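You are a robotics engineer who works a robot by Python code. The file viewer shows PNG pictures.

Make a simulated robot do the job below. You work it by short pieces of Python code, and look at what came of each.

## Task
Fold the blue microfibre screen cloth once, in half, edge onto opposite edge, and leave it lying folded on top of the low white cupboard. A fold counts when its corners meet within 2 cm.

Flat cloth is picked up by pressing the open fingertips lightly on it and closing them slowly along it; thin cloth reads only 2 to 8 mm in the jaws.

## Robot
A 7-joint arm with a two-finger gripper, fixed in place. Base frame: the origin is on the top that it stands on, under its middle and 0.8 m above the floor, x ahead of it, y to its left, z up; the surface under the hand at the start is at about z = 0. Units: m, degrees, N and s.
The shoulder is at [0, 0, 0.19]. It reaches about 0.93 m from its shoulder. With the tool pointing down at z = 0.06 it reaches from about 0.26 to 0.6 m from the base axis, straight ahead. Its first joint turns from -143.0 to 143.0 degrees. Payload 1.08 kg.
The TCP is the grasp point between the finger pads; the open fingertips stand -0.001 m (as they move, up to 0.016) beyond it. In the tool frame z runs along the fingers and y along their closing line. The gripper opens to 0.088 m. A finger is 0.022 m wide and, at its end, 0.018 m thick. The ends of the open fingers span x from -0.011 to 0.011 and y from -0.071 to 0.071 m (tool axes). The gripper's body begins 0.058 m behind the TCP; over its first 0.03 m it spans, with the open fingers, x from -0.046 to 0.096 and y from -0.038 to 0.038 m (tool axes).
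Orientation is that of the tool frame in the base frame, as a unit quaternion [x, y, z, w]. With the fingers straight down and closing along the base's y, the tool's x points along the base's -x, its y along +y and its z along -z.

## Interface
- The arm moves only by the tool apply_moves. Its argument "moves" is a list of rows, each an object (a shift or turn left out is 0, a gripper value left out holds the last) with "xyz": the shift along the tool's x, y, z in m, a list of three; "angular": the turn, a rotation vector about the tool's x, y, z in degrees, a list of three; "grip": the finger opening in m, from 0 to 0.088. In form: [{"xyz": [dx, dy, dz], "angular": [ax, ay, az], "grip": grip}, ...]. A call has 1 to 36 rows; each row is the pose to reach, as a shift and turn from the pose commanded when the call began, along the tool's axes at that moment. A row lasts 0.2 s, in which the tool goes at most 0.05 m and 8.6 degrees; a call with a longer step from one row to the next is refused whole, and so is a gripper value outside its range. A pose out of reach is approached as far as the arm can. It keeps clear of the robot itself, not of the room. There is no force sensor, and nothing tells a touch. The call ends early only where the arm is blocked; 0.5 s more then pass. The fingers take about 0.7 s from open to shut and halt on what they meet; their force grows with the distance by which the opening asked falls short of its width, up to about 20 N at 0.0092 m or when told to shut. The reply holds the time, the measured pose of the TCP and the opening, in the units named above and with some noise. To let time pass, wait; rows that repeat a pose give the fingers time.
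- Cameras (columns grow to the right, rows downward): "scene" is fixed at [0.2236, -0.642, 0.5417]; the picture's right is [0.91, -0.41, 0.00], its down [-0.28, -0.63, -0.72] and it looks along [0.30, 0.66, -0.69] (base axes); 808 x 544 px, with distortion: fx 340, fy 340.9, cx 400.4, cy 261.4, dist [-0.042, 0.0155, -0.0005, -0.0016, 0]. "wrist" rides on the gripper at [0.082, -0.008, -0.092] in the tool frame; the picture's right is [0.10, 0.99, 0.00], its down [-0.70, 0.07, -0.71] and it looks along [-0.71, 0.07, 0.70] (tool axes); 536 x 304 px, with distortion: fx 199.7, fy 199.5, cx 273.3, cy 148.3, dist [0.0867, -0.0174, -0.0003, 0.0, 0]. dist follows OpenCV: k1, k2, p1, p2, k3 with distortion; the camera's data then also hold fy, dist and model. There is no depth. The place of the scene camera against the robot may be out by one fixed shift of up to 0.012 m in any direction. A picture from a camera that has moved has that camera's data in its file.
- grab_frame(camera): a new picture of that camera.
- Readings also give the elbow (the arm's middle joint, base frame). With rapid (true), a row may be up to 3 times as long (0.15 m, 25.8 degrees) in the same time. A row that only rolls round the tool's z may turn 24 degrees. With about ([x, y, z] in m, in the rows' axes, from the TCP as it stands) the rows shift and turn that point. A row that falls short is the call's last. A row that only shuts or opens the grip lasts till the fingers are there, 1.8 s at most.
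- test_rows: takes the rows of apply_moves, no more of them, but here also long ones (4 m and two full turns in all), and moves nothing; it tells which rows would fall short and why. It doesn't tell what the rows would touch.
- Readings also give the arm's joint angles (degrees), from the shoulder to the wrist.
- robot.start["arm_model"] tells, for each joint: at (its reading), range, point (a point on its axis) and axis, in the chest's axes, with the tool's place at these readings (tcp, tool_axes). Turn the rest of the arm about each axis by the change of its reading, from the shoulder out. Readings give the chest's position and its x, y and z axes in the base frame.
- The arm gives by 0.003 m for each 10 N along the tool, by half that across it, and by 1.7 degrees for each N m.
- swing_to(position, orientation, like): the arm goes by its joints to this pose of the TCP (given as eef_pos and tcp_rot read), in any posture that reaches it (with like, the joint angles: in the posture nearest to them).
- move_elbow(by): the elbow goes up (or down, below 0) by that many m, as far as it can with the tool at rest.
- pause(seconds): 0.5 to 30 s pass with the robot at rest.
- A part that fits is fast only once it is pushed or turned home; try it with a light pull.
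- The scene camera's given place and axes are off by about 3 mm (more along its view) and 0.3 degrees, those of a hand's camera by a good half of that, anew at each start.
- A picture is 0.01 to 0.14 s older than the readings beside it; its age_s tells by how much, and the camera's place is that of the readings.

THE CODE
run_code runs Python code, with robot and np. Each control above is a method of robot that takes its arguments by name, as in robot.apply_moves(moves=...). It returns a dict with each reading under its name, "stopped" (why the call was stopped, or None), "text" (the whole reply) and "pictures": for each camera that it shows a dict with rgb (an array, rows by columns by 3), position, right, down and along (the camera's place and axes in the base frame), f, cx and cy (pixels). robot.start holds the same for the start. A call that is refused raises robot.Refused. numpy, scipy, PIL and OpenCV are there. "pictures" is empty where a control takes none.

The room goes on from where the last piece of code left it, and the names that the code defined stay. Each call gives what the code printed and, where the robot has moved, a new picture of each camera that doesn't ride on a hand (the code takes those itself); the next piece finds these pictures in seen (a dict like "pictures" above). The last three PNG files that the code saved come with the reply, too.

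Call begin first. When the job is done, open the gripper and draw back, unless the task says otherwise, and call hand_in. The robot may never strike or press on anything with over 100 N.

Request:
begin()

```text
The code runs in /workdir/runs/start0.
clock: 0.0
eef_pos: [0.4674, -0.0488, 0.2165]
tcp_rot: [0.0, 1.0, 0.001, 0.0]
width: 0.0882
joint angles: [5.9, 14.2, 0.1, 18.4, -0.2, 21.3, -6.0]
elbow: [0.313, -0.0304, 0.5302]
chest position: [0.0003, -0.0016, 0.2745]
chest axes: [[1.0, -0.0002, 0.0], [0.0002, 1.0, 0.0], [0.0, 0.0, 1.0]]
at 0 s; pictures: scene
```

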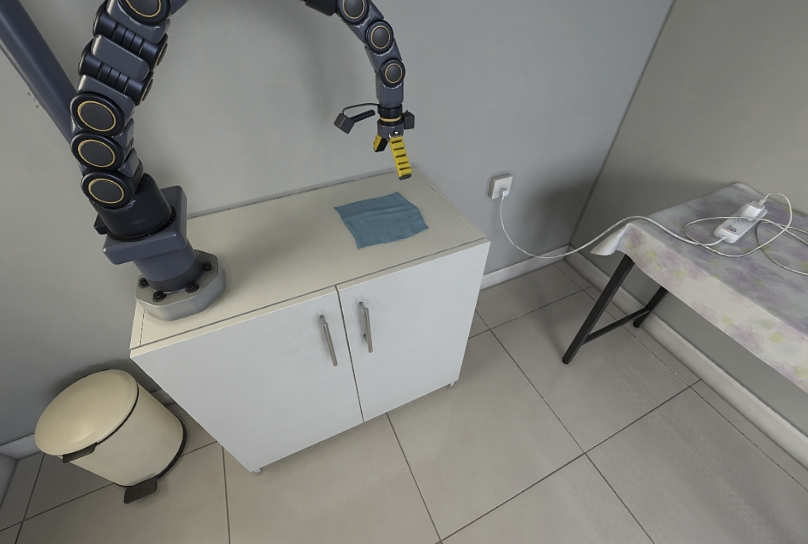

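```python
from PIL import Image
import cv2
print(robot.start.keys())
print(robot.start['arm_model'])
print(robot.start['text'])
s=robot.grab_frame(camera='scene'); w=robot.grab_frame(camera='wrist')
print(s.keys()); print(w['text'])
for r in (s,w):
    for k,p in r['pictures'].items():
        print(k,{a:b for a,b in p.items() if a!='rgb'})
S=s['pictures']['scene'];W=w['pictures']['wrist']
Image.fromarray(S['rgb']).crop((290,140,510,290)).resize((1320,900),Image.LANCZOS).save('s.png')
Image.fromarray(W['rgb']).resize((1340,760),Image.LANCZOS).save('w.png')
```

```text
dict_keys(['stopped', 'text', 'clock', 'eef_pos', 'tcp_rot', 'width', 'joint angles', 'elbow', 'chest position', 'chest axes', 'pictures', 'arm_model'])
{'at': [5.89, 14.15, 0.11, 18.38, -0.19, 21.33, -5.95], 'range': [[-141.0, 141.0], [-24.0, 37.0], [-36.0, 36.0], [-17.0, 37.0], [-164.0, 164.0], [-39.0, 39.0], [-172.0, 172.0]], 'point': [[0.0, 0.0, -0.085], [0.0401, -0.0041, 0.1037], [0.1154, -0.012, 0.1865], [0.3117, -0.033, 0.2582], [0.3618, -0.0382, 0.2336], [0.4679, -0.0493, 0.1167], [0.4679, -0.0493, 0.0567]], 'axis': [[0.0, 0.0, -1.0], [0.308, 2.9841, 0.0], [1.4676, -0.1515, -1.3502], [0.4211, 3.9778, 0.0115], [0.894, -0.0934, -0.4382], [0.3116, 2.9838, -0.0001], [0.0003, -0.0001, -1.0]], 'slides': [False, False, False, False, False, False, False], 'tcp': [0.4679, -0.0493, -0.0582], 'tool_axes': [[-1.0, 0.0002, -0.0003], [0.0002, 1.0, -0.0001], [0.0003, -0.0001, -1.0]]}
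clock: 0.0
eef_pos: [0.4674, -0.0488, 0.2165]
tcp_rot: [0.0, 1.0, 0.001, 0.0]
width: 0.0882
joint angles: [5.9, 14.2, 0.1, 18.4, -0.2, 21.3, -6.0]
elbow: [0.313, -0.0304, 0.5302]
chest position: [0.0003, -0.0016, 0.2745]
chest axes: [[1.0, -0.0002, 0.0], [0.0002, 1.0, 0.0], [0.0, 0.0, 1.0]]
dict_keys(['stopped', 'text', 'taken', 'pictures'])
taken
scene {'position': array([ 0.2236, -0.642 ,  0.5417]), 'right': array([ 0.9115, -0.4113,  0.    ]), 'down': array([-0.2832, -0.6278, -0.725 ]), 'along': array([ 0.2982,  0.6609, -0.6887]), 'f': 340.0, 'cx': 400.4, 'cy': 261.4, 'fy': 340.9, 'dist': array([-0.042 ,  0.0155, -0.0005, -0.0016,  0.    ]), 'model': 'radial', 'age_s': 0.019}
wrist {'position': array([ 0.3852, -0.0577,  0.3077]), 'right': array([-1.015e-01,  9.948e-01, -5.000e-04]), 'down': array([0.7019, 0.072 , 0.7087]), 'along': array([ 0.7051,  0.0716, -0.7055]), 'f': 199.7, 'cx': 273.3, 'cy': 148.3, 'fy': 199.5, 'dist': array([ 0.0867, -0.0174, -0.0003,  0.    ,  0.    ]), 'model': 'radial', 'age_s': 0.018}
at 0 s; pictures: s.png, w.png
```

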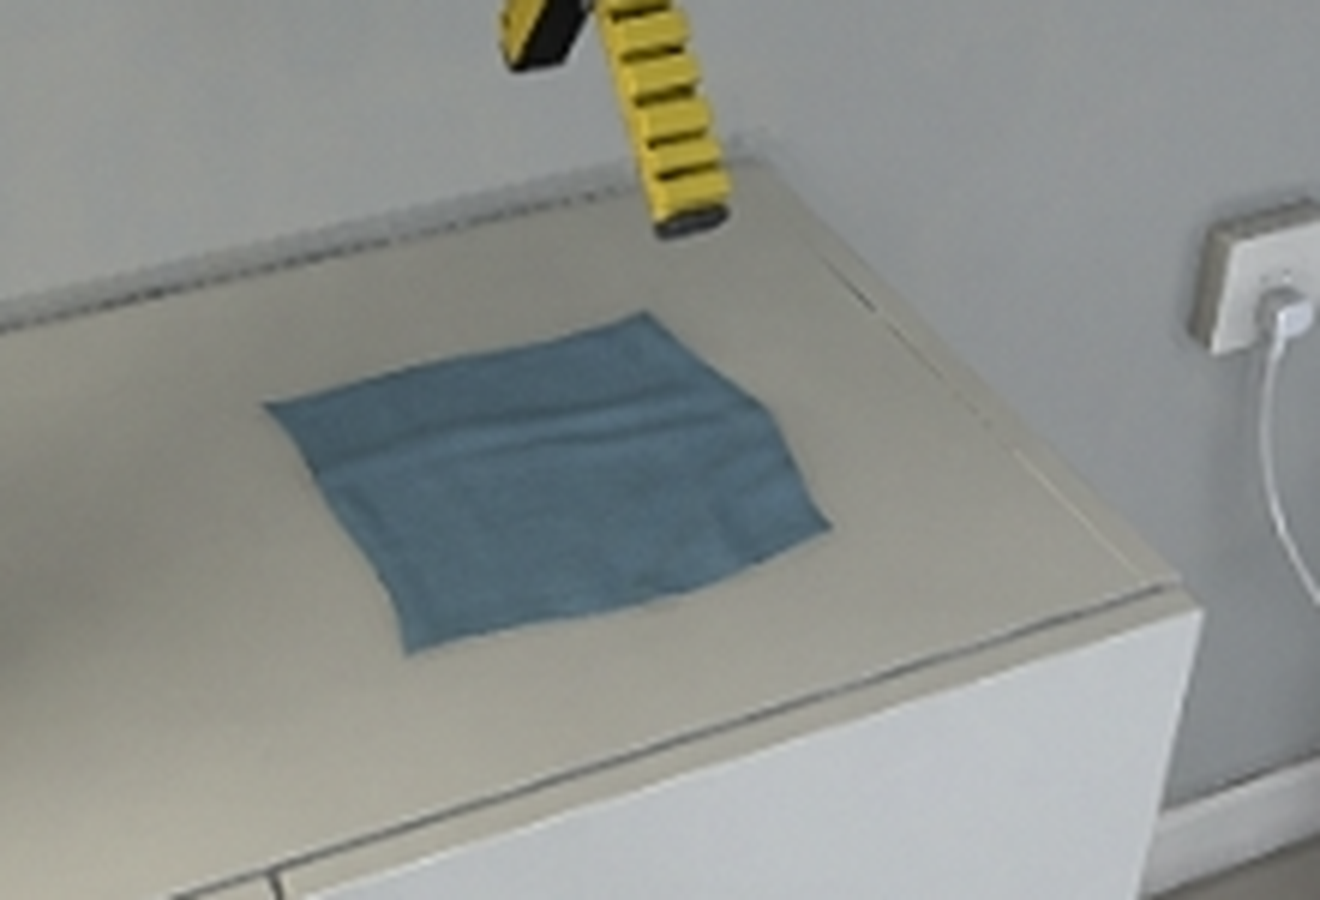

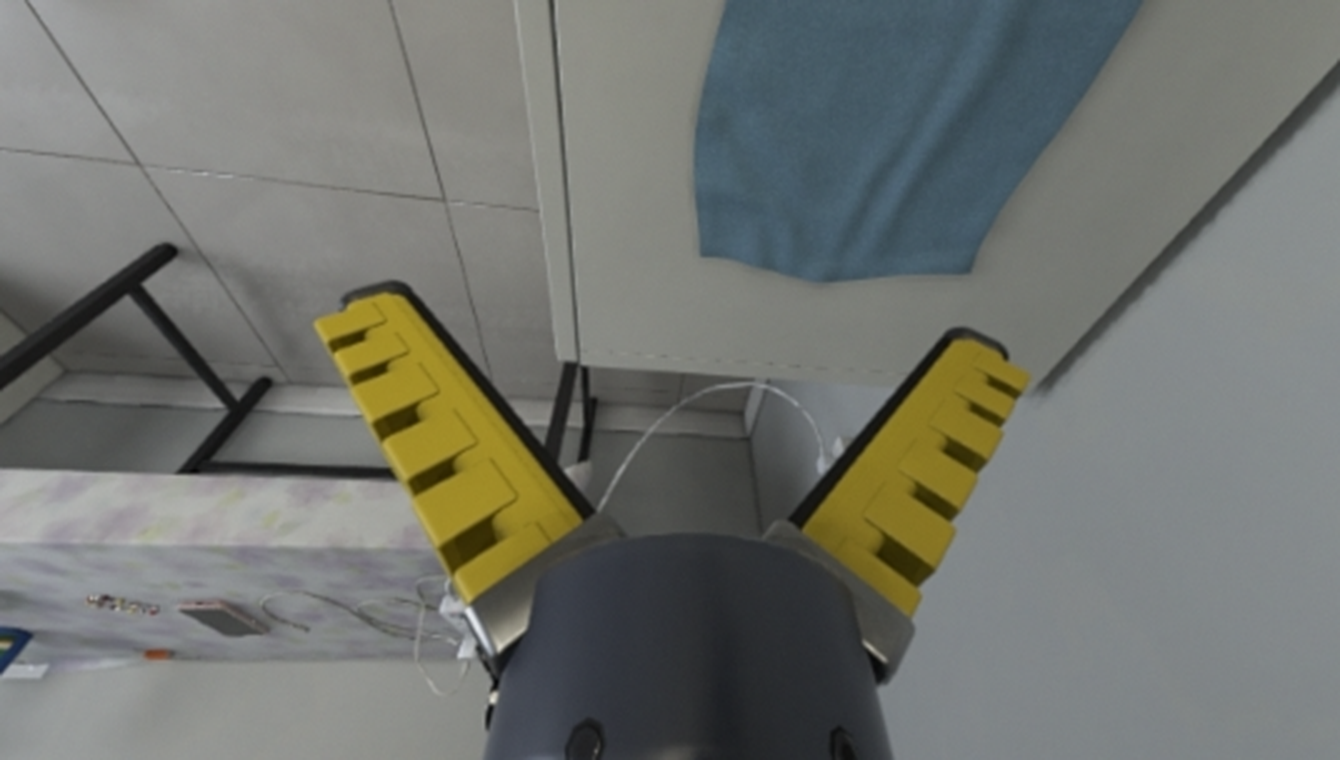

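```python
from scipy.spatial.transform import Rotation as Rot
np.set_printoptions(precision=4,suppress=True)
def KK(p): return np.array([[p['f'],0,p['cx']],[0,p.get('fy',p['f']),p['cy']],[0,0,1.]])
def ray(p,uv):
    n=cv2.undistortPoints(np.array([[uv]],float),KK(p),np.array(p['dist'],float))[0,0]
    d=n[0]*p['right']+n[1]*p['down']+p['along']; return d/np.linalg.norm(d)
def onz(p,uv,z=0):
    d=ray(p,uv); return p['position']+d*(z-p['position'][2])/d[2]
def proj(p,X):
    X=np.atleast_2d(np.array(X,float))-p['position']
    C=np.stack([X@p['right'],X@p['down'],X@p['along']],1)
    return cv2.projectPoints(C,np.zeros(3),np.zeros(3),KK(p),np.array(p['dist'],float))[0][:,0]
def tri(obs):
    A=np.zeros((3,3));b=np.zeros(3)
    for p,uv in obs:
        d=ray(p,uv);M=np.eye(3)-np.outer(d,d);A+=M;b+=M@p['position']
    X=np.linalg.solve(A,b)
    return X,[np.round(proj(p,X)[0]-uv,1) for p,uv in obs]
sc=lambda x,y:(290+x/6-.5,140+y/6-.5)
wc=lambda x,y:(x/2.5-.5,y/2.5-.5)
for n,uv in dict(A=sc(262,403),B=sc(648,310),C=sc(833,527),D=sc(407,657),mid=sc(770,408),cupFR=sc(1200,610),cupBR=sc(760,160),cupFL=(130,357)).items(): print(n,onz(S,uv))
for n,uv in dict(B=wc(971,273),C=wc(701,256),cup=wc(556,361)).items(): print(n,onz(W,uv))
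print(tri([(S,sc(648,310)),(W,wc(971,273))]))
print(tri([(S,sc(833,527)),(W,wc(701,256))]))
print(tri([(S,sc(1200,610)),(W,wc(556,361))]))
```

```text
A [0.3782 0.1565 0.    ]
B [0.5742 0.1557 0.    ]
C [ 0.5766 -0.0355  0.    ]
D [ 0.3815 -0.0402  0.    ]
mid [0.5916 0.0556 0.    ]
cupFR [ 0.6893 -0.1469  0.    ]
cupBR [0.6922 0.2702 0.    ]
cupFL [-0.0917 -0.1499  0.    ]
B [0.5726 0.1661 0.    ]
C [ 0.576  -0.0267  0.    ]
cup [ 0.6907 -0.1365  0.    ]
(array([ 0.5829,  0.1775, -0.0153]), [array([-0.3,  0.2]), array([-0.2,  0.5])])
(array([ 0.582 , -0.0258, -0.0089]), [array([-0.1,  0.1]), array([-0. ,  0.2])])
(array([ 0.6977, -0.1385, -0.0084]), [array([ 0.2, -0.3]), array([ 0. , -0.4])])
at 0 s; pictures: none, as the robot has not moved
```

```python
R0=Rot.from_quat([0,1,0,0])
st={'P':np.array([0.4677,-0.049,0.2164]),'R':R0,'g':0.088}
def rows_for(path):
    P0,Rr=st['P'],st['R']; rows=[]
    for P,R,g in path:
        rows.append({'xyz':[float(v) for v in Rr.inv().apply(np.array(P)-P0)],'angular':[float(v) for v in (Rr.inv()*R).as_rotvec(degrees=True)],'grip':float(g)})
    return rows
def run(path,verbose=True):
    r=None
    for i in range(0,len(path),36):
        ch=path[i:i+36]
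        r=robot.apply_moves(moves=rows_for(ch))
        st['P'],st['R'],st['g']=np.array(ch[-1][0],float),ch[-1][1],ch[-1][2]
        st['last']=r
        if r['stopped']:
            print('STOPPED',r['stopped'],r['text']); st['P']=np.array(r['eef_pos']); st['R']=Rot.from_quat(r['tcp_rot']); break
    if verbose: rep(r)
    return r
def rep(r):
    print('t',r['clock'],'pos',np.array(r['eef_pos']),'err mm',np.round(1000*(np.array(r['eef_pos'])-st['P']),1),'rot err',np.round((Rot.from_quat(r['tcp_rot'])*st['R'].inv()).as_rotvec(degrees=True),1),'w',r['width'],'q',r['joint angles'])
def seg(P,R=None,g=None,step=0.025,astep=6,frm=None,n=None):
    P0,Ra,g0=frm if frm else (st['P'],st['R'],st['g'])
    P=np.array(P,float); R=Ra if R is None else R; g=g0 if g is None else g
    rv=(Ra.inv()*R).as_rotvec()
    if n is None: n=max(1,int(np.ceil(np.linalg.norm(P-P0)/step)),int(np.ceil(np.degrees(np.linalg.norm(rv))/astep)))
    return [(P0+(P-P0)*k/n,Ra*Rot.from_rotvec(rv*k/n),g0+(g-g0)*k/n) for k in range(1,n+1)]
def goto(P,R=None,g=None,**k): return run(seg(P,R,g,**k))
def wr(): return robot.grab_frame(camera='wrist')['pictures']['wrist']
def scn(): return robot.grab_frame(camera='scene')['pictures']['scene']
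def savew(p,name,s=2.5): Image.fromarray(p['rgb']).resize((int(536*s),int(304*s)),Image.LANCZOS).save(name)
def saves(p,name,box=(290,140,510,290),s=6): Image.fromarray(p['rgb']).crop(box).resize(((box[2]-box[0])*s,(box[3]-box[1])*s),Image.LANCZOS).save(name)
def Rb(ax,deg): return Rot.from_euler(ax,deg,degrees=True)
views=[]
goto([0.36,0.06,0.16],Rb('y',15)*R0); robot.pause(seconds=0.5); views.append(wr()); savew(views[-1],'w1.png')
goto([0.44,0.06,0.14],Rb('y',35)*R0); robot.pause(seconds=0.5); views.append(wr()); savew(views[-1],'w2.png')
```

```text
t 1.9 pos [0.36   0.0575 0.1606] err mm [ 0.  -2.5  0.6] rot err [-0.1  0.2  0.1] w 0.0882 q [-5.5, 13.3, -3.0, 23.8, 7.9, 19.9, 3.9]
t 3.7 pos [0.4373 0.058  0.1399] err mm [-2.7 -2.  -0.1] rot err [ 0.  -0.2  0.1] w 0.0882 q [-2.2, 25.1, -2.4, 6.9, 5.2, 37.2, 6.8]
at 4 s; pictures: scene, w1.png, w2.png
```

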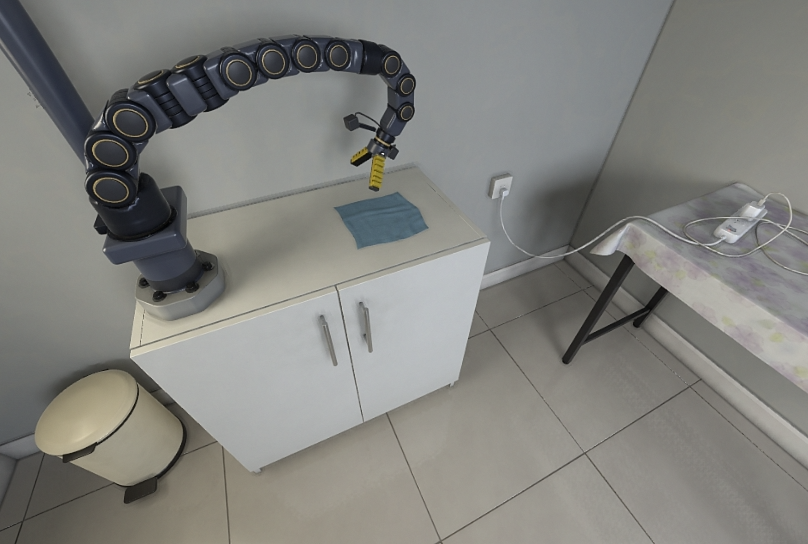

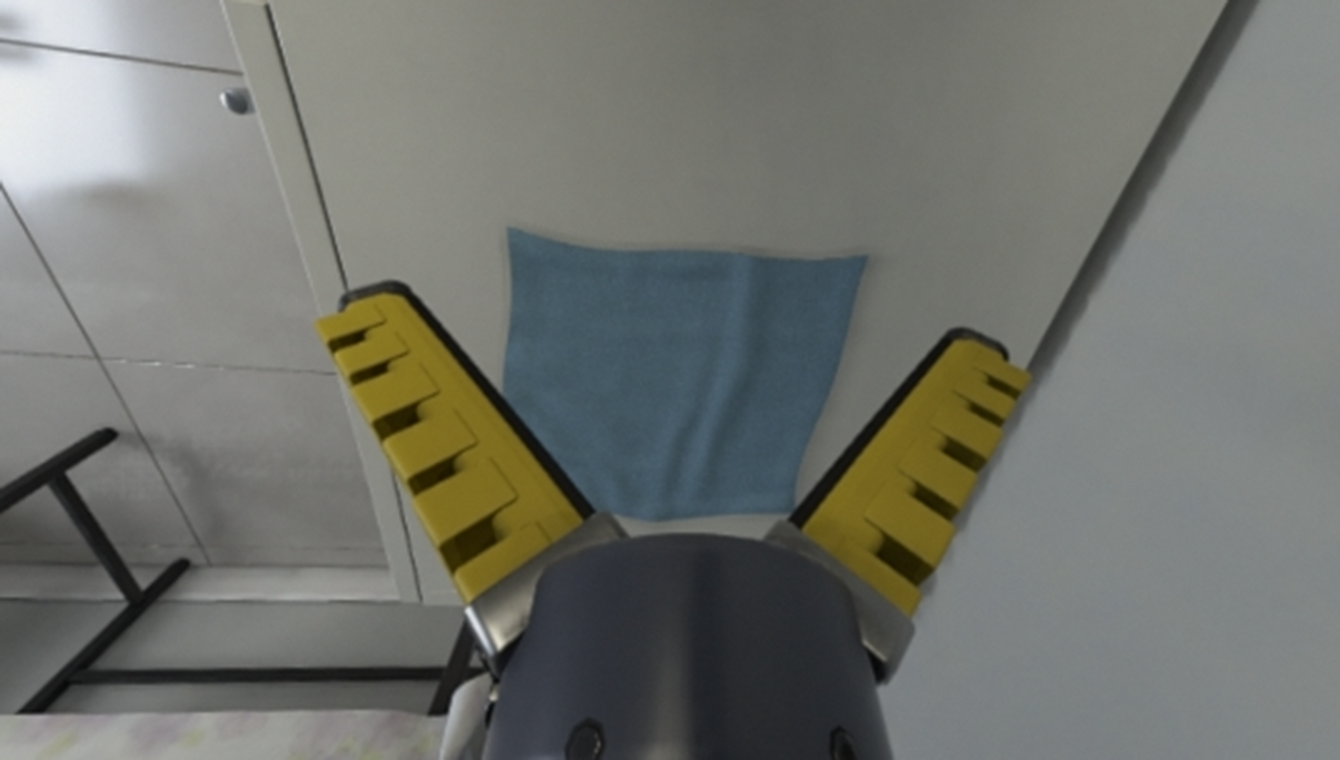

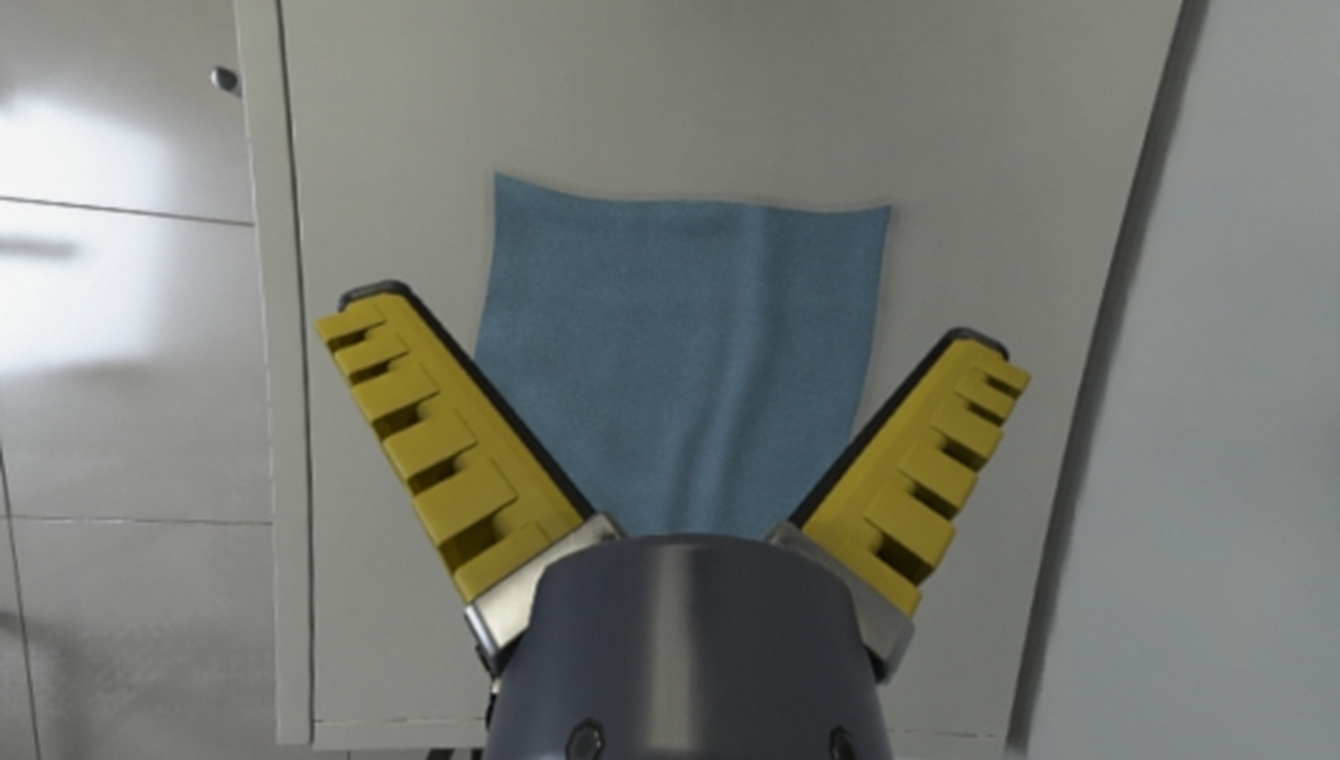

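```python
goto([0.50,0.06,0.15],Rb('y',22)*R0); rep(robot.pause(seconds=0.5)); views.append(wr()); savew(views[-1],'w1.png')
goto([0.36,0.0,0.07],Rb('y',10)*R0); rep(robot.pause(seconds=0.5)); views.append(wr()); savew(views[-1],'w2.png')
goto([0.33,0.0,0.10],R0)
fing={}
for g in (0.088,0.07,0.05,0.04,0.03,0.02,0.01,0.0):
    run([(st['P'],st['R'],g)]*2,False); r=robot.pause(seconds=0.5); fing[g]=(r['width'],wr(),scn(),r); print(g,r['width'],r['eef_pos'])
im=Image.new('RGB',(4*400,2*300))
for i,(g,v) in enumerate(fing.items()):
    im.paste(Image.fromarray(v[1]['rgb']).crop((173,80,373,230)).resize((400,300),Image.LANCZOS),((i%4)*400,(i//4)*300))
im.save('f.png')
```

```text
t 5.2 pos [0.4984 0.0576 0.1503] err mm [-1.6 -2.4  0.3] rot err [-0.1 -0.1  0.1] w 0.0882 q [-1.8, 25.9, -2.5, 3.9, 3.6, 36.1, 6.9]
t 5.7 pos [0.4979 0.0577 0.1501] err mm [-2.1 -2.3  0.1] rot err [-0.1 -0.1  0.1] w 0.0882 q [-1.8, 25.9, -2.5, 4.0, 3.6, 36.1, 6.9]
t 7.6 pos [ 0.3597 -0.0001  0.0694] err mm [-0.3 -0.1 -0.6] rot err [ 0.  -0.   0.1] w 0.0882 q [0.8, 16.5, -1.2, 26.3, 3.0, 11.8, -1.7]
t 8.1 pos [ 0.36   -0.      0.0695] err mm [ 0.  -0.  -0.5] rot err [ 0.  -0.   0.1] w 0.0882 q [0.8, 16.5, -1.2, 26.2, 3.0, 11.8, -1.7]
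t 8.9 pos [ 0.3297 -0.0005  0.0981] err mm [-0.3 -0.5 -1.9] rot err [ 0.2 -0.1  0. ] w 0.0882 q [0.4, 12.1, -0.3, 31.9, 2.7, 5.3, -2.7]
0.088 0.0882 [0.3299, -0.0005, 0.0978]
0.07 0.0714 [0.3298, -0.0005, 0.0977]
0.05 0.0524 [0.3298, -0.0005, 0.0977]
0.04 0.0412 [0.3298, -0.0005, 0.0977]
0.03 0.0312 [0.3297, -0.0005, 0.0976]
0.02 0.0222 [0.3297, -0.0005, 0.0976]
0.01 0.0121 [0.3297, -0.0005, 0.0976]
0.0 0.0001 [0.3297, -0.0005, 0.0976]
at 24 s; pictures: scene, w1.png, w2.png, f.png
```

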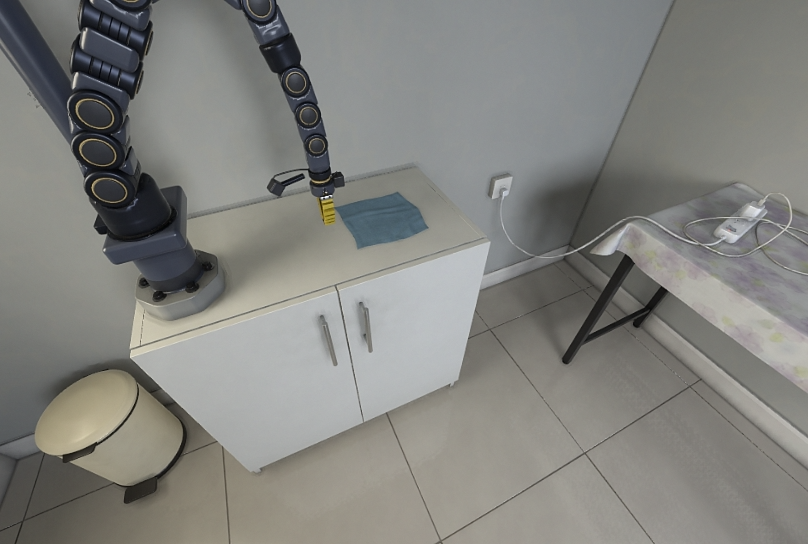

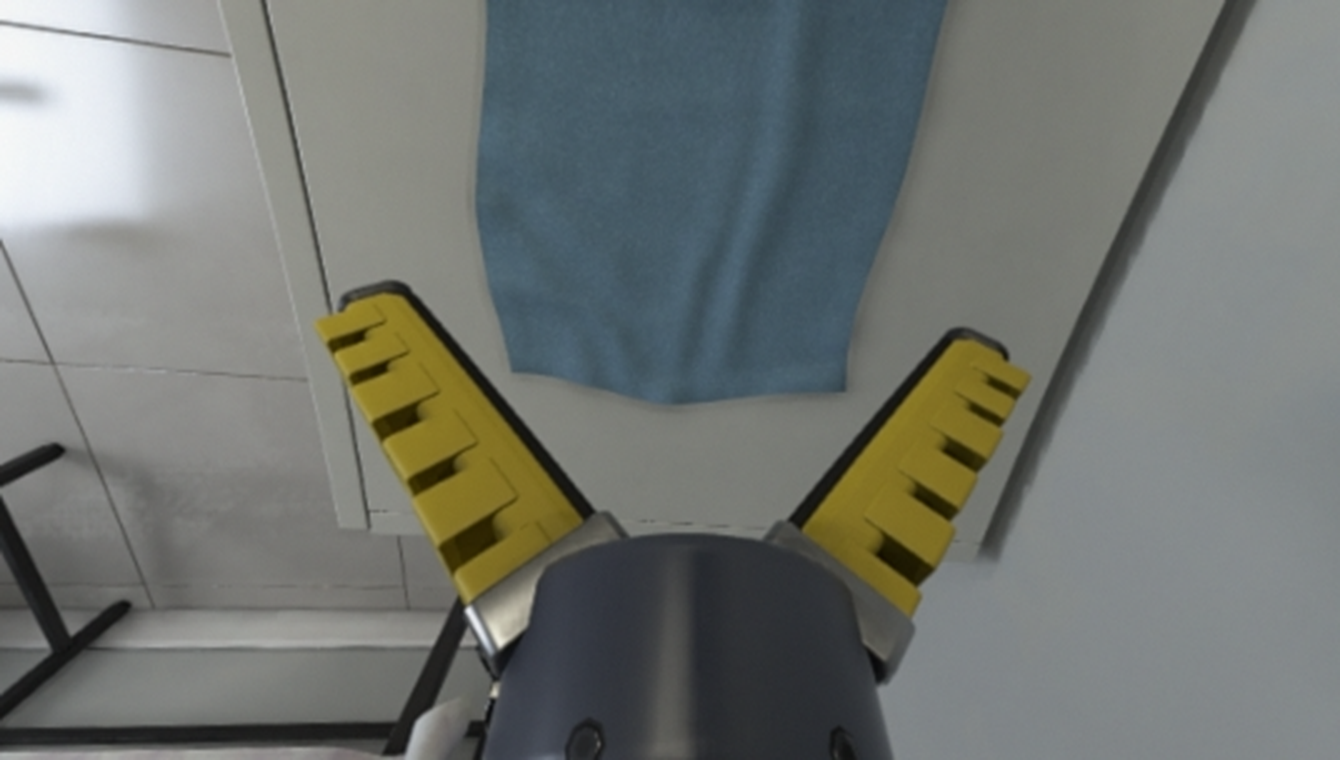

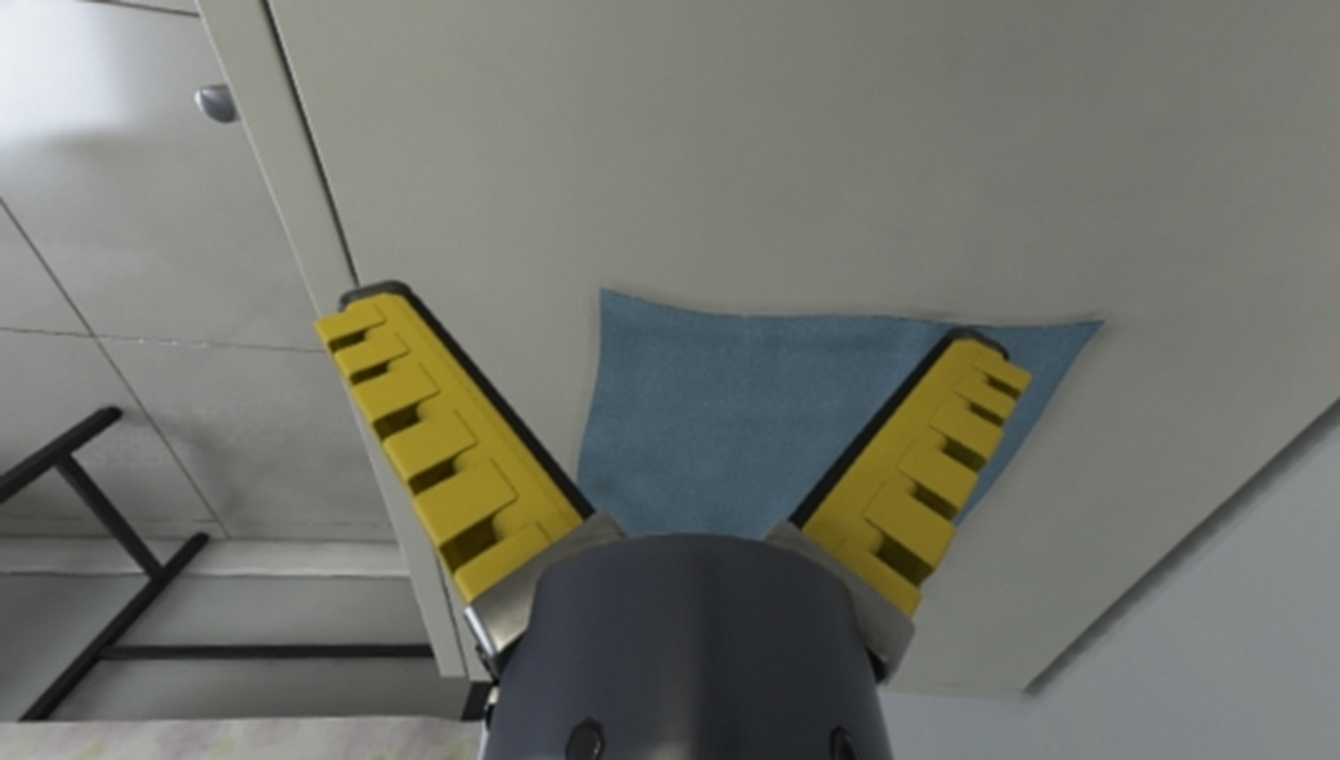

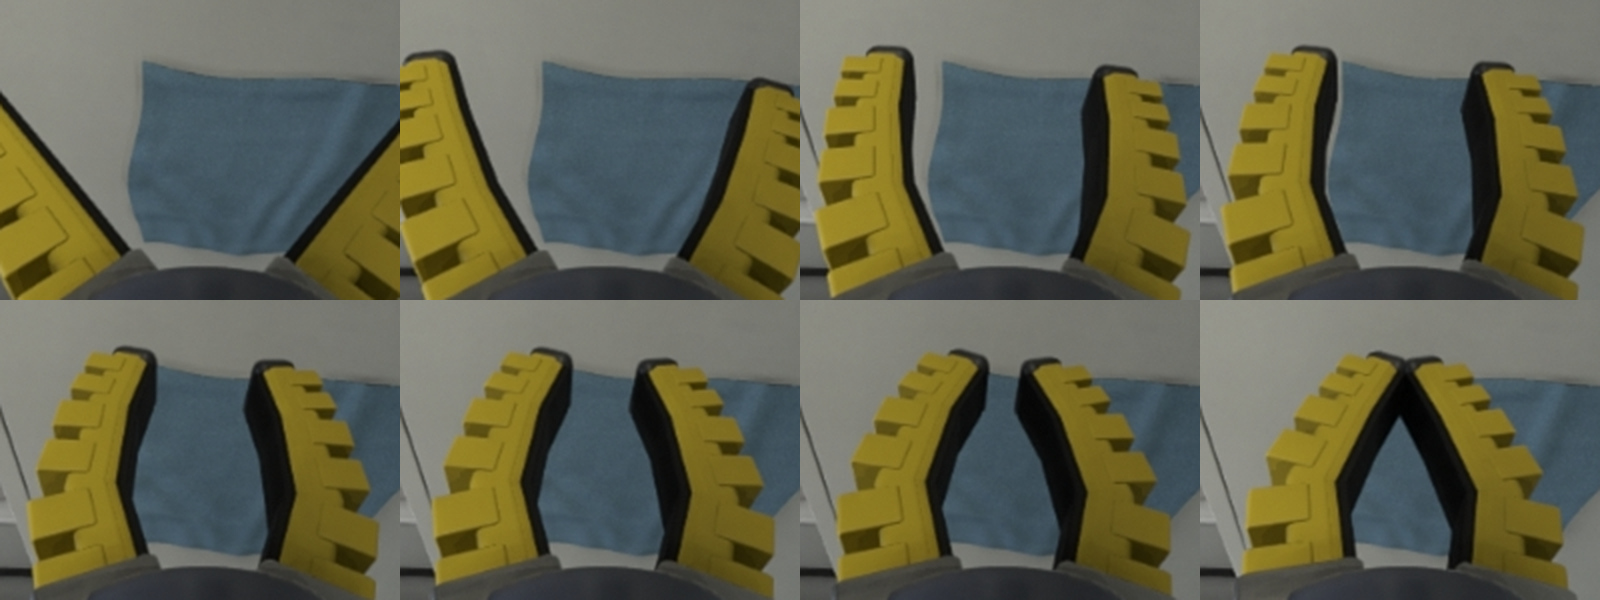

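```python
v=views
print('D',tri([(v[0],wc(507,226)),(v[1],wc(495,171)),(v[3],wc(600,288))]))
print('A',tri([(v[0],wc(868,255)),(v[1],wc(892,205)),(v[3],wc(1104,320))]))
print('B',tri([(W,wc(971,273)),(v[2],wc(846,392)),(v[0],wc(794,513))]))
print('C',tri([(W,wc(701,256)),(v[2],wc(511,372))]))
print('cup',tri([(W,wc(556,361)),(v[2],wc(338,527)),(v[1],wc(277,743)),(v[3],wc(441,676))]))
# finger tips, in tool frame
def tool_ray(p,r,uv):
    R=Rot.from_quat(r['tcp_rot']);return R.inv().apply(p['position']-np.array(r['eef_pos'])),R.inv().apply(ray(p,uv))
im=Image.new('RGB',(2*800,4*240))
for i,(g,vv) in enumerate(fing.items()):
    im.paste(Image.fromarray(vv[1]['rgb']).crop((173,90,373,150)).resize((800,240),Image.LANCZOS),((i%2)*800,(i//2)*240))
im.save('f.png')
for g,vv in fing.items():
    rgb=vv[1]['rgb'].astype(int); m=(rgb.max(2)<75)&(abs(rgb[...,2]-rgb[...,0])<14)
    out=[]
    for c0,c1 in ((125,274),(276,410)):
        sub=m[95:150,c0:c1]; ys,xs=np.nonzero(sub); y0=ys.min(); xm=xs[ys<=y0+1].mean()
        o,d=tool_ray(vv[1],vv[3],(c0+xm,95+y0-.5)); X=o+d*(0.011-o[0])/d[0]; out.append(X)
    print(g,vv[0],out)
```

```text
D (array([ 0.3815, -0.0287, -0.0021]), [array([-0.5,  0.7]), array([ 0.6, -0.2]), array([-0.1, -0.6])])
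A (array([ 0.3784,  0.1678, -0.0015]), [array([0.1, 0.3]), array([-0. , -0.2]), array([-0.1, -0.3])])
B (array([ 0.5758,  0.1692, -0.0024]), [array([0.2, 0.9]), array([-1. , -0.6]), array([ 0.5, -0.3])])
C (array([ 0.5793, -0.0266, -0.0036]), [array([-0.2,  0.5]), array([ 0.3, -0.5])])
cup (array([ 0.6989, -0.1374, -0.0064]), [array([0.4, 0.6]), array([-0.3,  0.1]), array([ 0.2, -0.9]), array([-0.3, -0.3])])
0.088 0.0882 [array([ 0.011 , -0.067 ,  0.0147]), array([0.011 , 0.0557, 0.0066])]
0.07 0.0714 [array([ 0.011 , -0.0671,  0.0148]), array([0.011, 0.05 , 0.009])]
0.05 0.0524 [array([ 0.011 , -0.067 ,  0.0147]), array([0.011 , 0.0359, 0.0135])]
0.04 0.0412 [array([ 0.011 , -0.0677,  0.0158]), array([0.011 , 0.0291, 0.0147])]
0.03 0.0312 [array([ 0.011 , -0.0676,  0.0156]), array([0.011 , 0.0234, 0.0149])]
0.02 0.0222 [array([ 0.011 , -0.0676,  0.0156]), array([0.011 , 0.0191, 0.0154])]
0.01 0.0121 [array([ 0.011 , -0.0676,  0.0156]), array([0.011 , 0.0134, 0.0146])]
0.0 0.0001 [array([ 0.011 , -0.0676,  0.0156]), array([0.011 , 0.0085, 0.015 ])]
at 24 s; pictures: f.png
```

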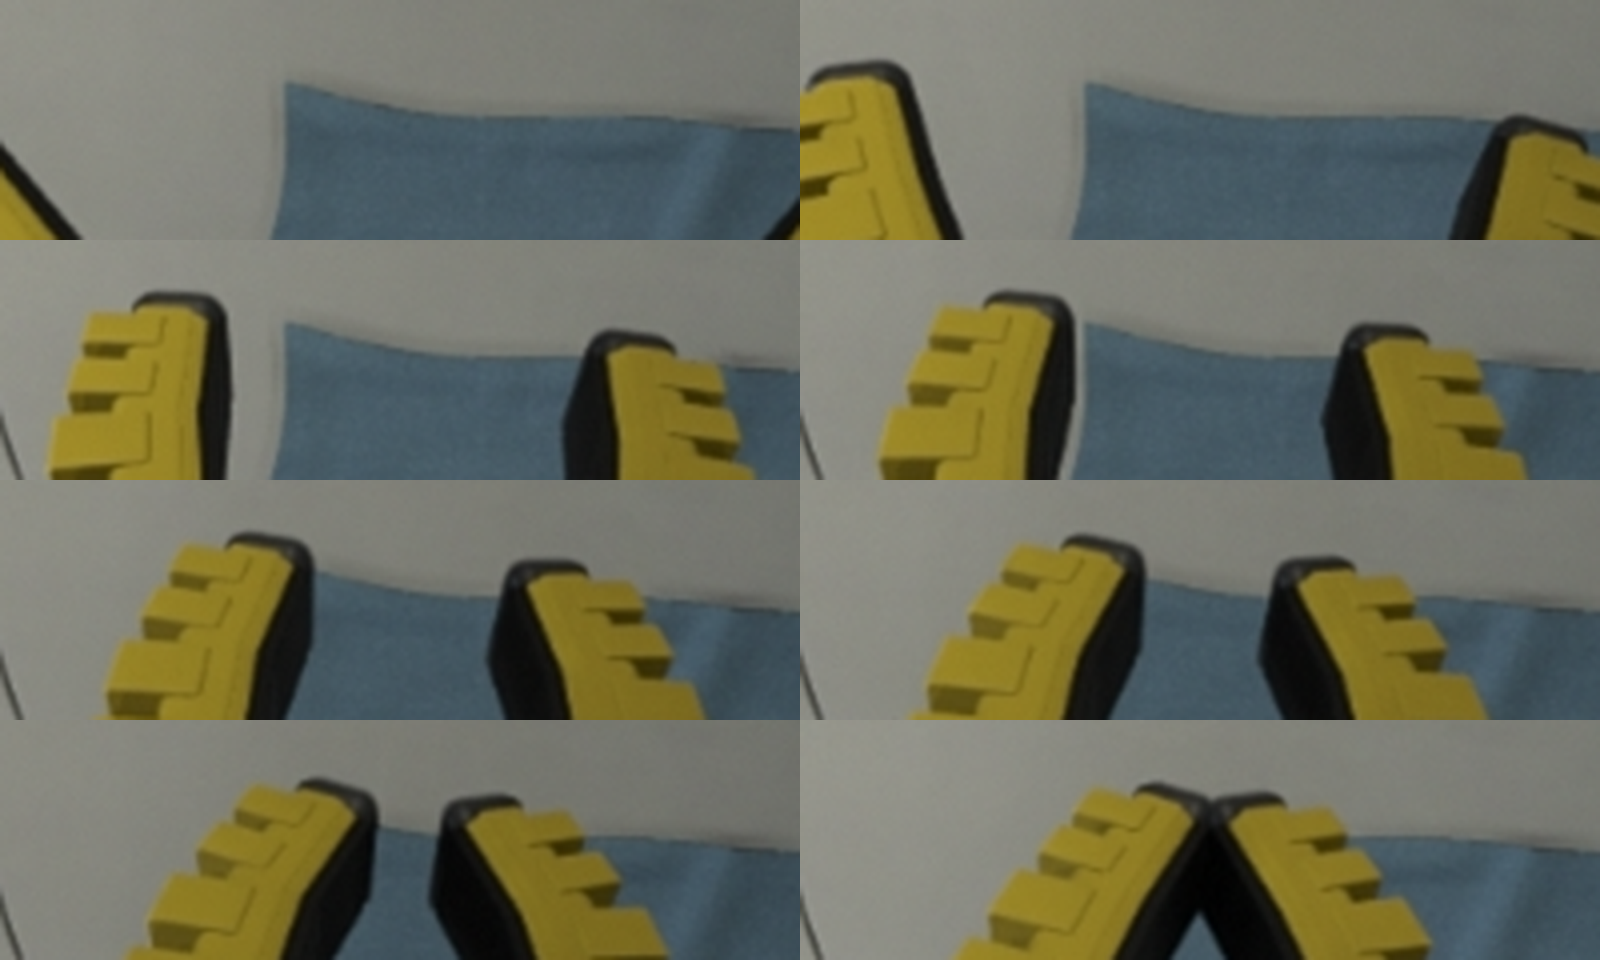

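```python
goto([0.48,-0.085,0.06],R0,0.03)
goto([0.48,-0.085,0.024],step=0.012)
for z in np.arange(0.022,0.0095,-0.001):
    r=run([(np.array([0.48,-0.085,z]),R0,0.03)]*2,False)
    print(round(z,4),r['eef_pos'],round(1000*(r['eef_pos'][2]-z),1),r['width'],r['tcp_rot'])
    if r['eef_pos'][2]-z>0.0028: break
savew(wr(),'w1.png')
```

```text
t 25.6 pos [ 0.4785 -0.0866  0.0615] err mm [-1.5 -1.6  1.5] rot err [0.2 0.3 0.1] w 0.032 q [8.2, 21.1, 1.8, 18.0, -2.1, 15.0, -10.0]
t 26.7 pos [ 0.4795 -0.0842  0.0264] err mm [-0.5  0.8  2.4] rot err [0.1 0.2 0.1] w 0.032 q [8.0, 22.9, 1.8, 17.6, -1.9, 13.7, -10.0]
0.022 [0.4797, -0.0849, 0.023] 1.0 0.032 [-0.001, 1.0, 0.001, -0.002]
0.021 [0.4787, -0.0848, 0.021] 0.0 0.032 [-0.001, 1.0, 0.001, -0.001]
0.02 [0.4812, -0.0841, 0.0201] 0.1 0.032 [-0.001, 1.0, 0.001, -0.002]
0.019 [0.48, -0.0851, 0.0194] 0.4 0.032 [-0.001, 1.0, 0.001, -0.002]
0.018 [0.4801, -0.0851, 0.0195] 1.5 0.032 [-0.001, 1.0, 0.001, -0.001]
0.017 [0.4805, -0.0838, 0.017] 0.0 0.032 [-0.001, 1.0, 0.001, -0.002]
0.016 [0.4814, -0.0858, 0.0164] 0.4 0.032 [-0.001, 1.0, 0.001, -0.001]
0.015 [0.48, -0.0849, 0.0165] 1.5 0.0325 [-0.001, 1.0, 0.001, -0.001]
0.014 [0.48, -0.0849, 0.0164] 2.4 0.0325 [-0.001, 1.0, 0.001, -0.001]
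0.013 [0.48, -0.0849, 0.0163] 3.3 0.0329 [-0.001, 1.0, 0.001, -0.001]
at 33 s; pictures: scene, w1.png
```

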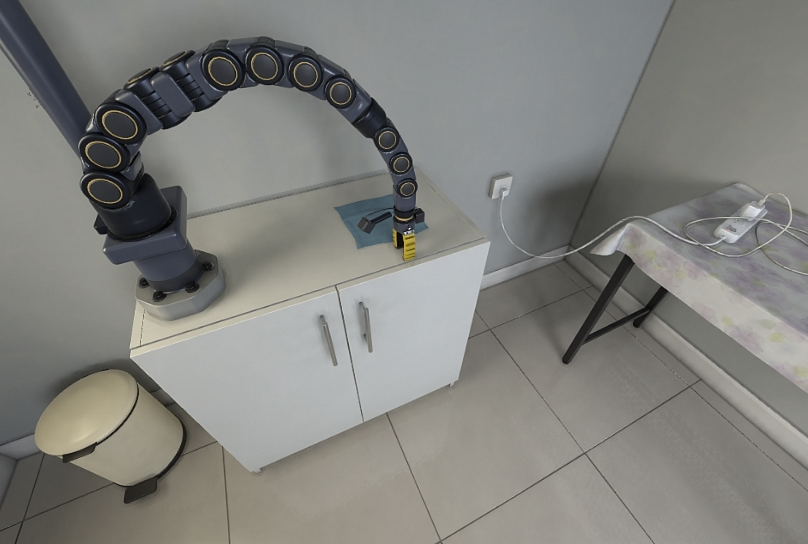

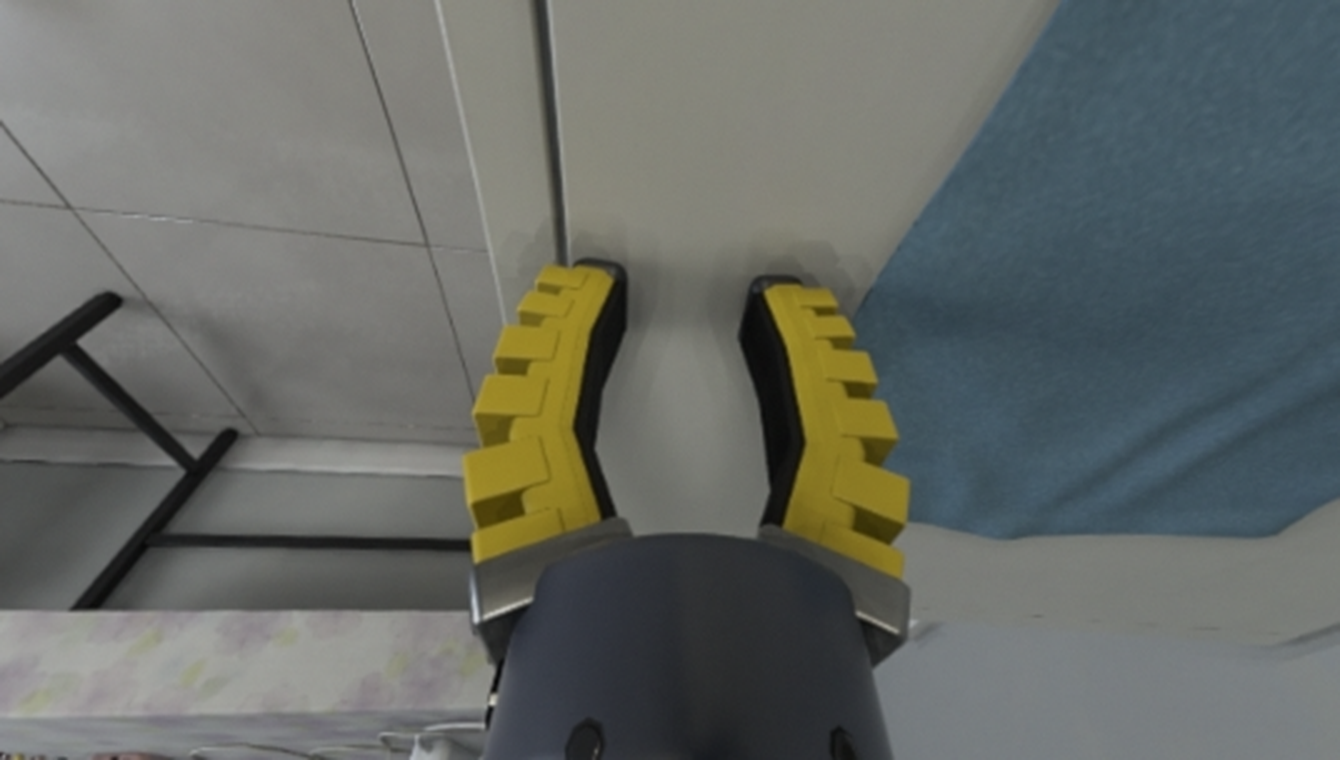

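```python
from PIL import ImageDraw
def topmap(p,z=0.001,xr=(0.33,0.65),yr=(-0.10,0.23),res=0.0004,grid=True):
    xs=np.arange(xr[0],xr[1],res); ys=np.arange(yr[1],yr[0],-res)
    X,Y=np.meshgrid(xs,ys); P=np.stack([X.ravel(),Y.ravel(),np.full(X.size,z)],1)-p['position']
    c=np.stack([P@p['right'],P@p['down'],P@p['along']],1); a=c[:,0]/c[:,2]; b=c[:,1]/c[:,2]; r2=a*a+b*b
    k1,k2,p1,p2,k3=p['dist']; f=1+k1*r2+k2*r2**2
    u=p['f']*(a*f+2*p1*a*b+p2*(r2+2*a*a))+p['cx']; vv=p['fy']*(b*f+p1*(r2+2*b*b)+2*p2*a*b)+p['cy']
    bad=(c[:,2]<=0)|(r2>3); u[bad]=-10
    im=cv2.remap(np.ascontiguousarray(p['rgb']),u.reshape(X.shape).astype(np.float32),vv.reshape(X.shape).astype(np.float32),cv2.INTER_CUBIC)
    im=Image.fromarray(np.clip(im.astype(float)*1.35,0,255).astype(np.uint8)); d=ImageDraw.Draw(im)
    if grid:
        for x in np.arange(np.ceil(xr[0]/0.02)*0.02,xr[1],0.02):
            d.text(((x-xr[0])/res-10,2),'%.2f'%x,fill=(255,0,0))
            for y in np.arange(np.ceil(yr[0]/0.02)*0.02,yr[1],0.02):
                px,py=(x-xr[0])/res,(yr[1]-y)/res; d.ellipse((px-1,py-1,px+1,py+1),fill=(255,0,0))
        for y in np.arange(np.ceil(yr[0]/0.02)*0.02,yr[1],0.02): d.text((2,(yr[1]-y)/res-5),'%.2f'%y,fill=(255,0,0))
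    return im
def side(ims,name):
    im=Image.new('RGB',(sum(i.width for i in ims),max(i.height for i in ims)));x=0
    for i in ims: im.paste(i,(x,0));x+=i.width
    im.save(name)
goto([0.48,-0.085,0.07],step=0.02)
goto([0.48,0.155,0.06],step=0.03)
robot.pause(seconds=0.5)
side([topmap(views[0]),topmap(views[2])],'m.png')
p=wr(); savew(p,'w1.png')
```

```text
t 33.9 pos [ 0.4803 -0.0873  0.0709] err mm [ 0.3 -2.3  0.9] rot err [0.1 0.1 0.1] w 0.0321 q [8.3, 20.8, 1.8, 18.0, -2.3, 15.3, -10.0]
t 36.1 pos [0.4804 0.155  0.059 ] err mm [ 0.4 -0.  -1. ] rot err [0.  0.2 0. ] w 0.0321 q [-8.4, 22.3, -7.9, 15.7, 8.2, 16.6, 17.7]
at 37 s; pictures: scene, m.png, w1.png
```

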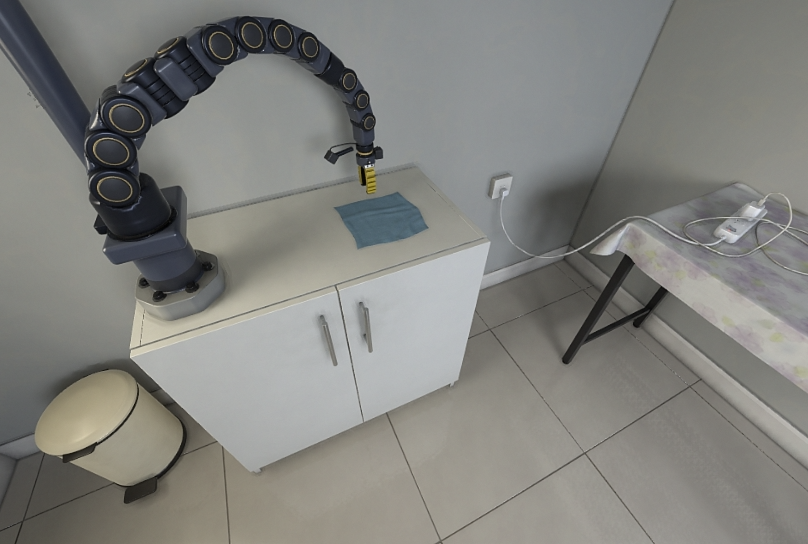

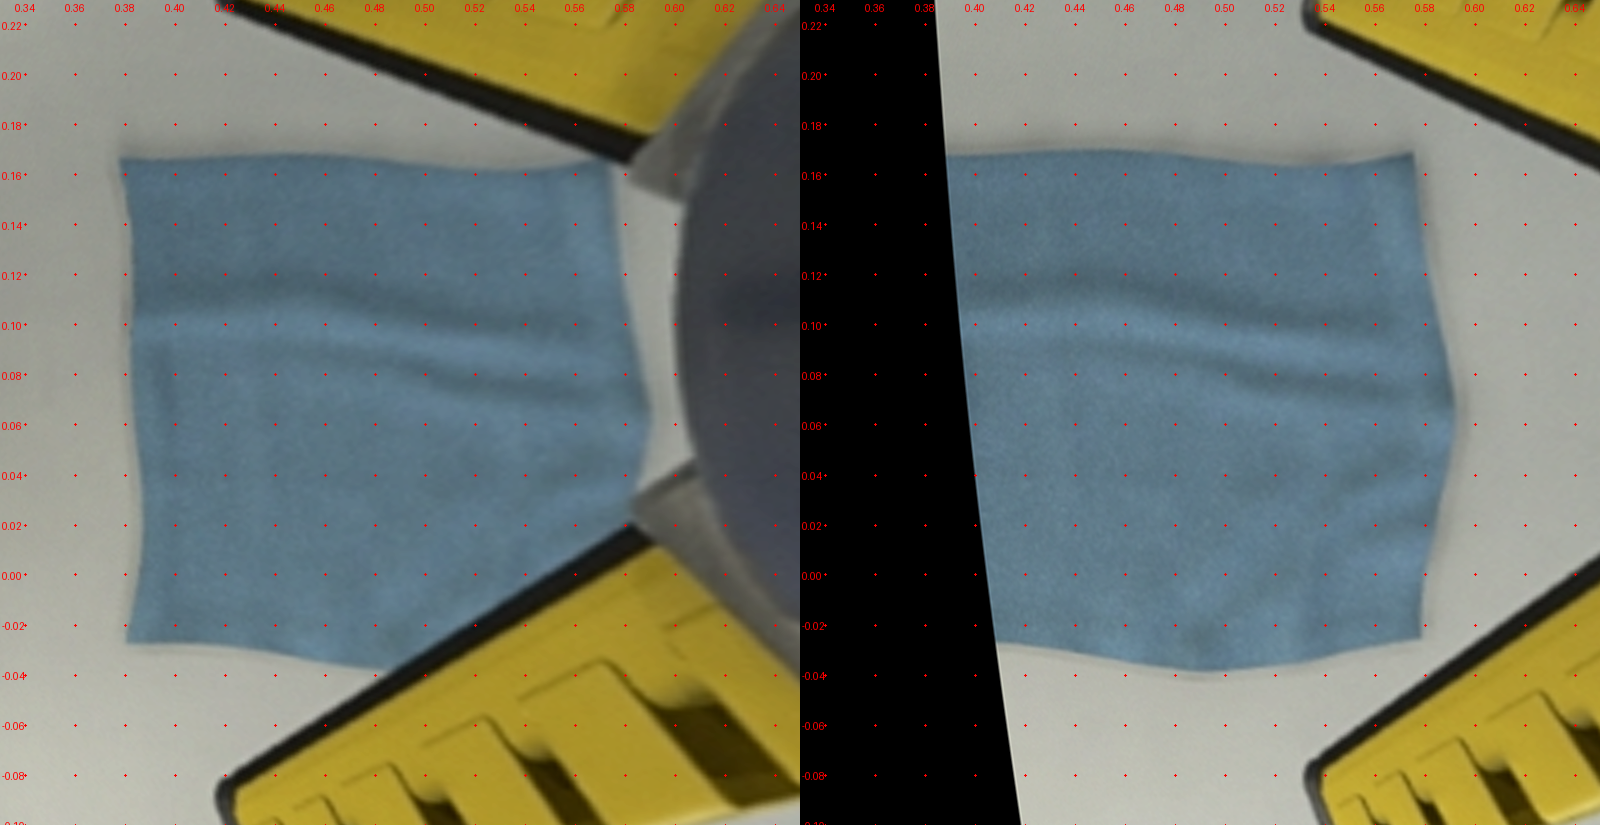

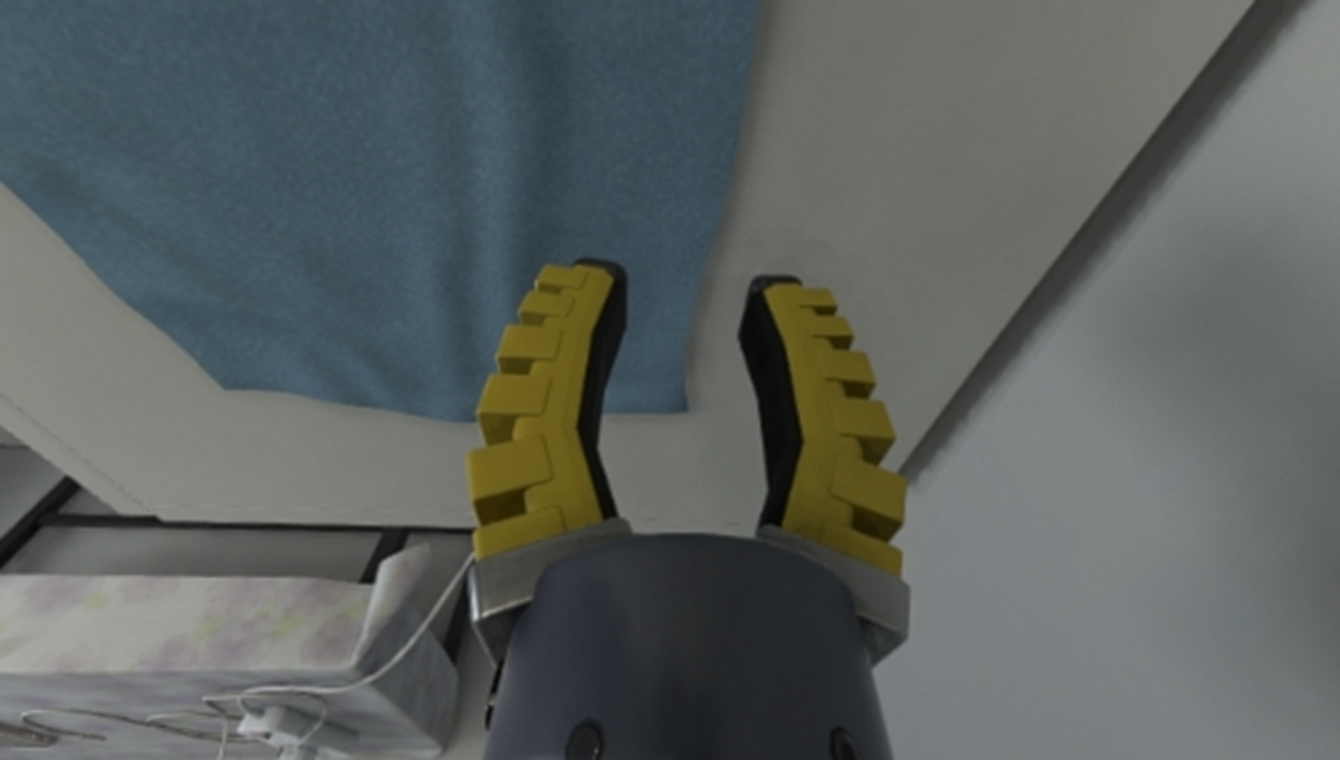

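```python
def crop(p,box=(193,60,353,200),s=3): return Image.fromarray(np.clip(p['rgb']*1.4,0,255).astype(np.uint8)).crop(box).resize((int((box[2]-box[0])*s),int((box[3]-box[1])*s)),Image.LANCZOS)
def grid(ims,name,n=3):
    w,h=ims[0].size; im=Image.new('RGB',(w*n,h*((len(ims)+n-1)//n)))
    for i,a in enumerate(ims): im.paste(a,((i%n)*w,(i//n)*h))
    im.save(name)
goto([0.477,0.151,0.025],step=0.012)
goto([0.477,0.151,0.0155],step=0.003)
ims=[crop(wr())]
for g in (0.024,0.018,0.012,0.006,0.0):
    r=run(seg(st['P'],g=g,n=2),False); print(g,r['width'],r['eef_pos']); ims.append(crop(wr()))
grid(ims,'g.png')
saves(scn(),'s.png')
```

```text
t 37.5 pos [0.4774 0.1502 0.026 ] err mm [ 0.4 -0.8  1. ] rot err [0.1 0.2 0.1] w 0.0321 q [-7.9, 23.7, -8.0, 15.8, 7.4, 15.1, 17.8]
t 38.7 pos [0.4765 0.1511 0.0177] err mm [-0.5  0.1  2.2] rot err [0.  0.1 0.1] w 0.0324 q [-7.8, 24.1, -8.1, 15.7, 7.0, 14.9, 18.2]
0.024 0.0265 [0.4767, 0.1511, 0.0174]
0.018 0.0196 [0.4766, 0.1511, 0.0173]
0.012 0.014 [0.4766, 0.151, 0.0175]
0.006 0.0076 [0.4768, 0.1503, 0.0159]
0.0 0.0001 [0.4771, 0.1493, 0.0167]
at 44 s; pictures: scene, g.png, s.png
```

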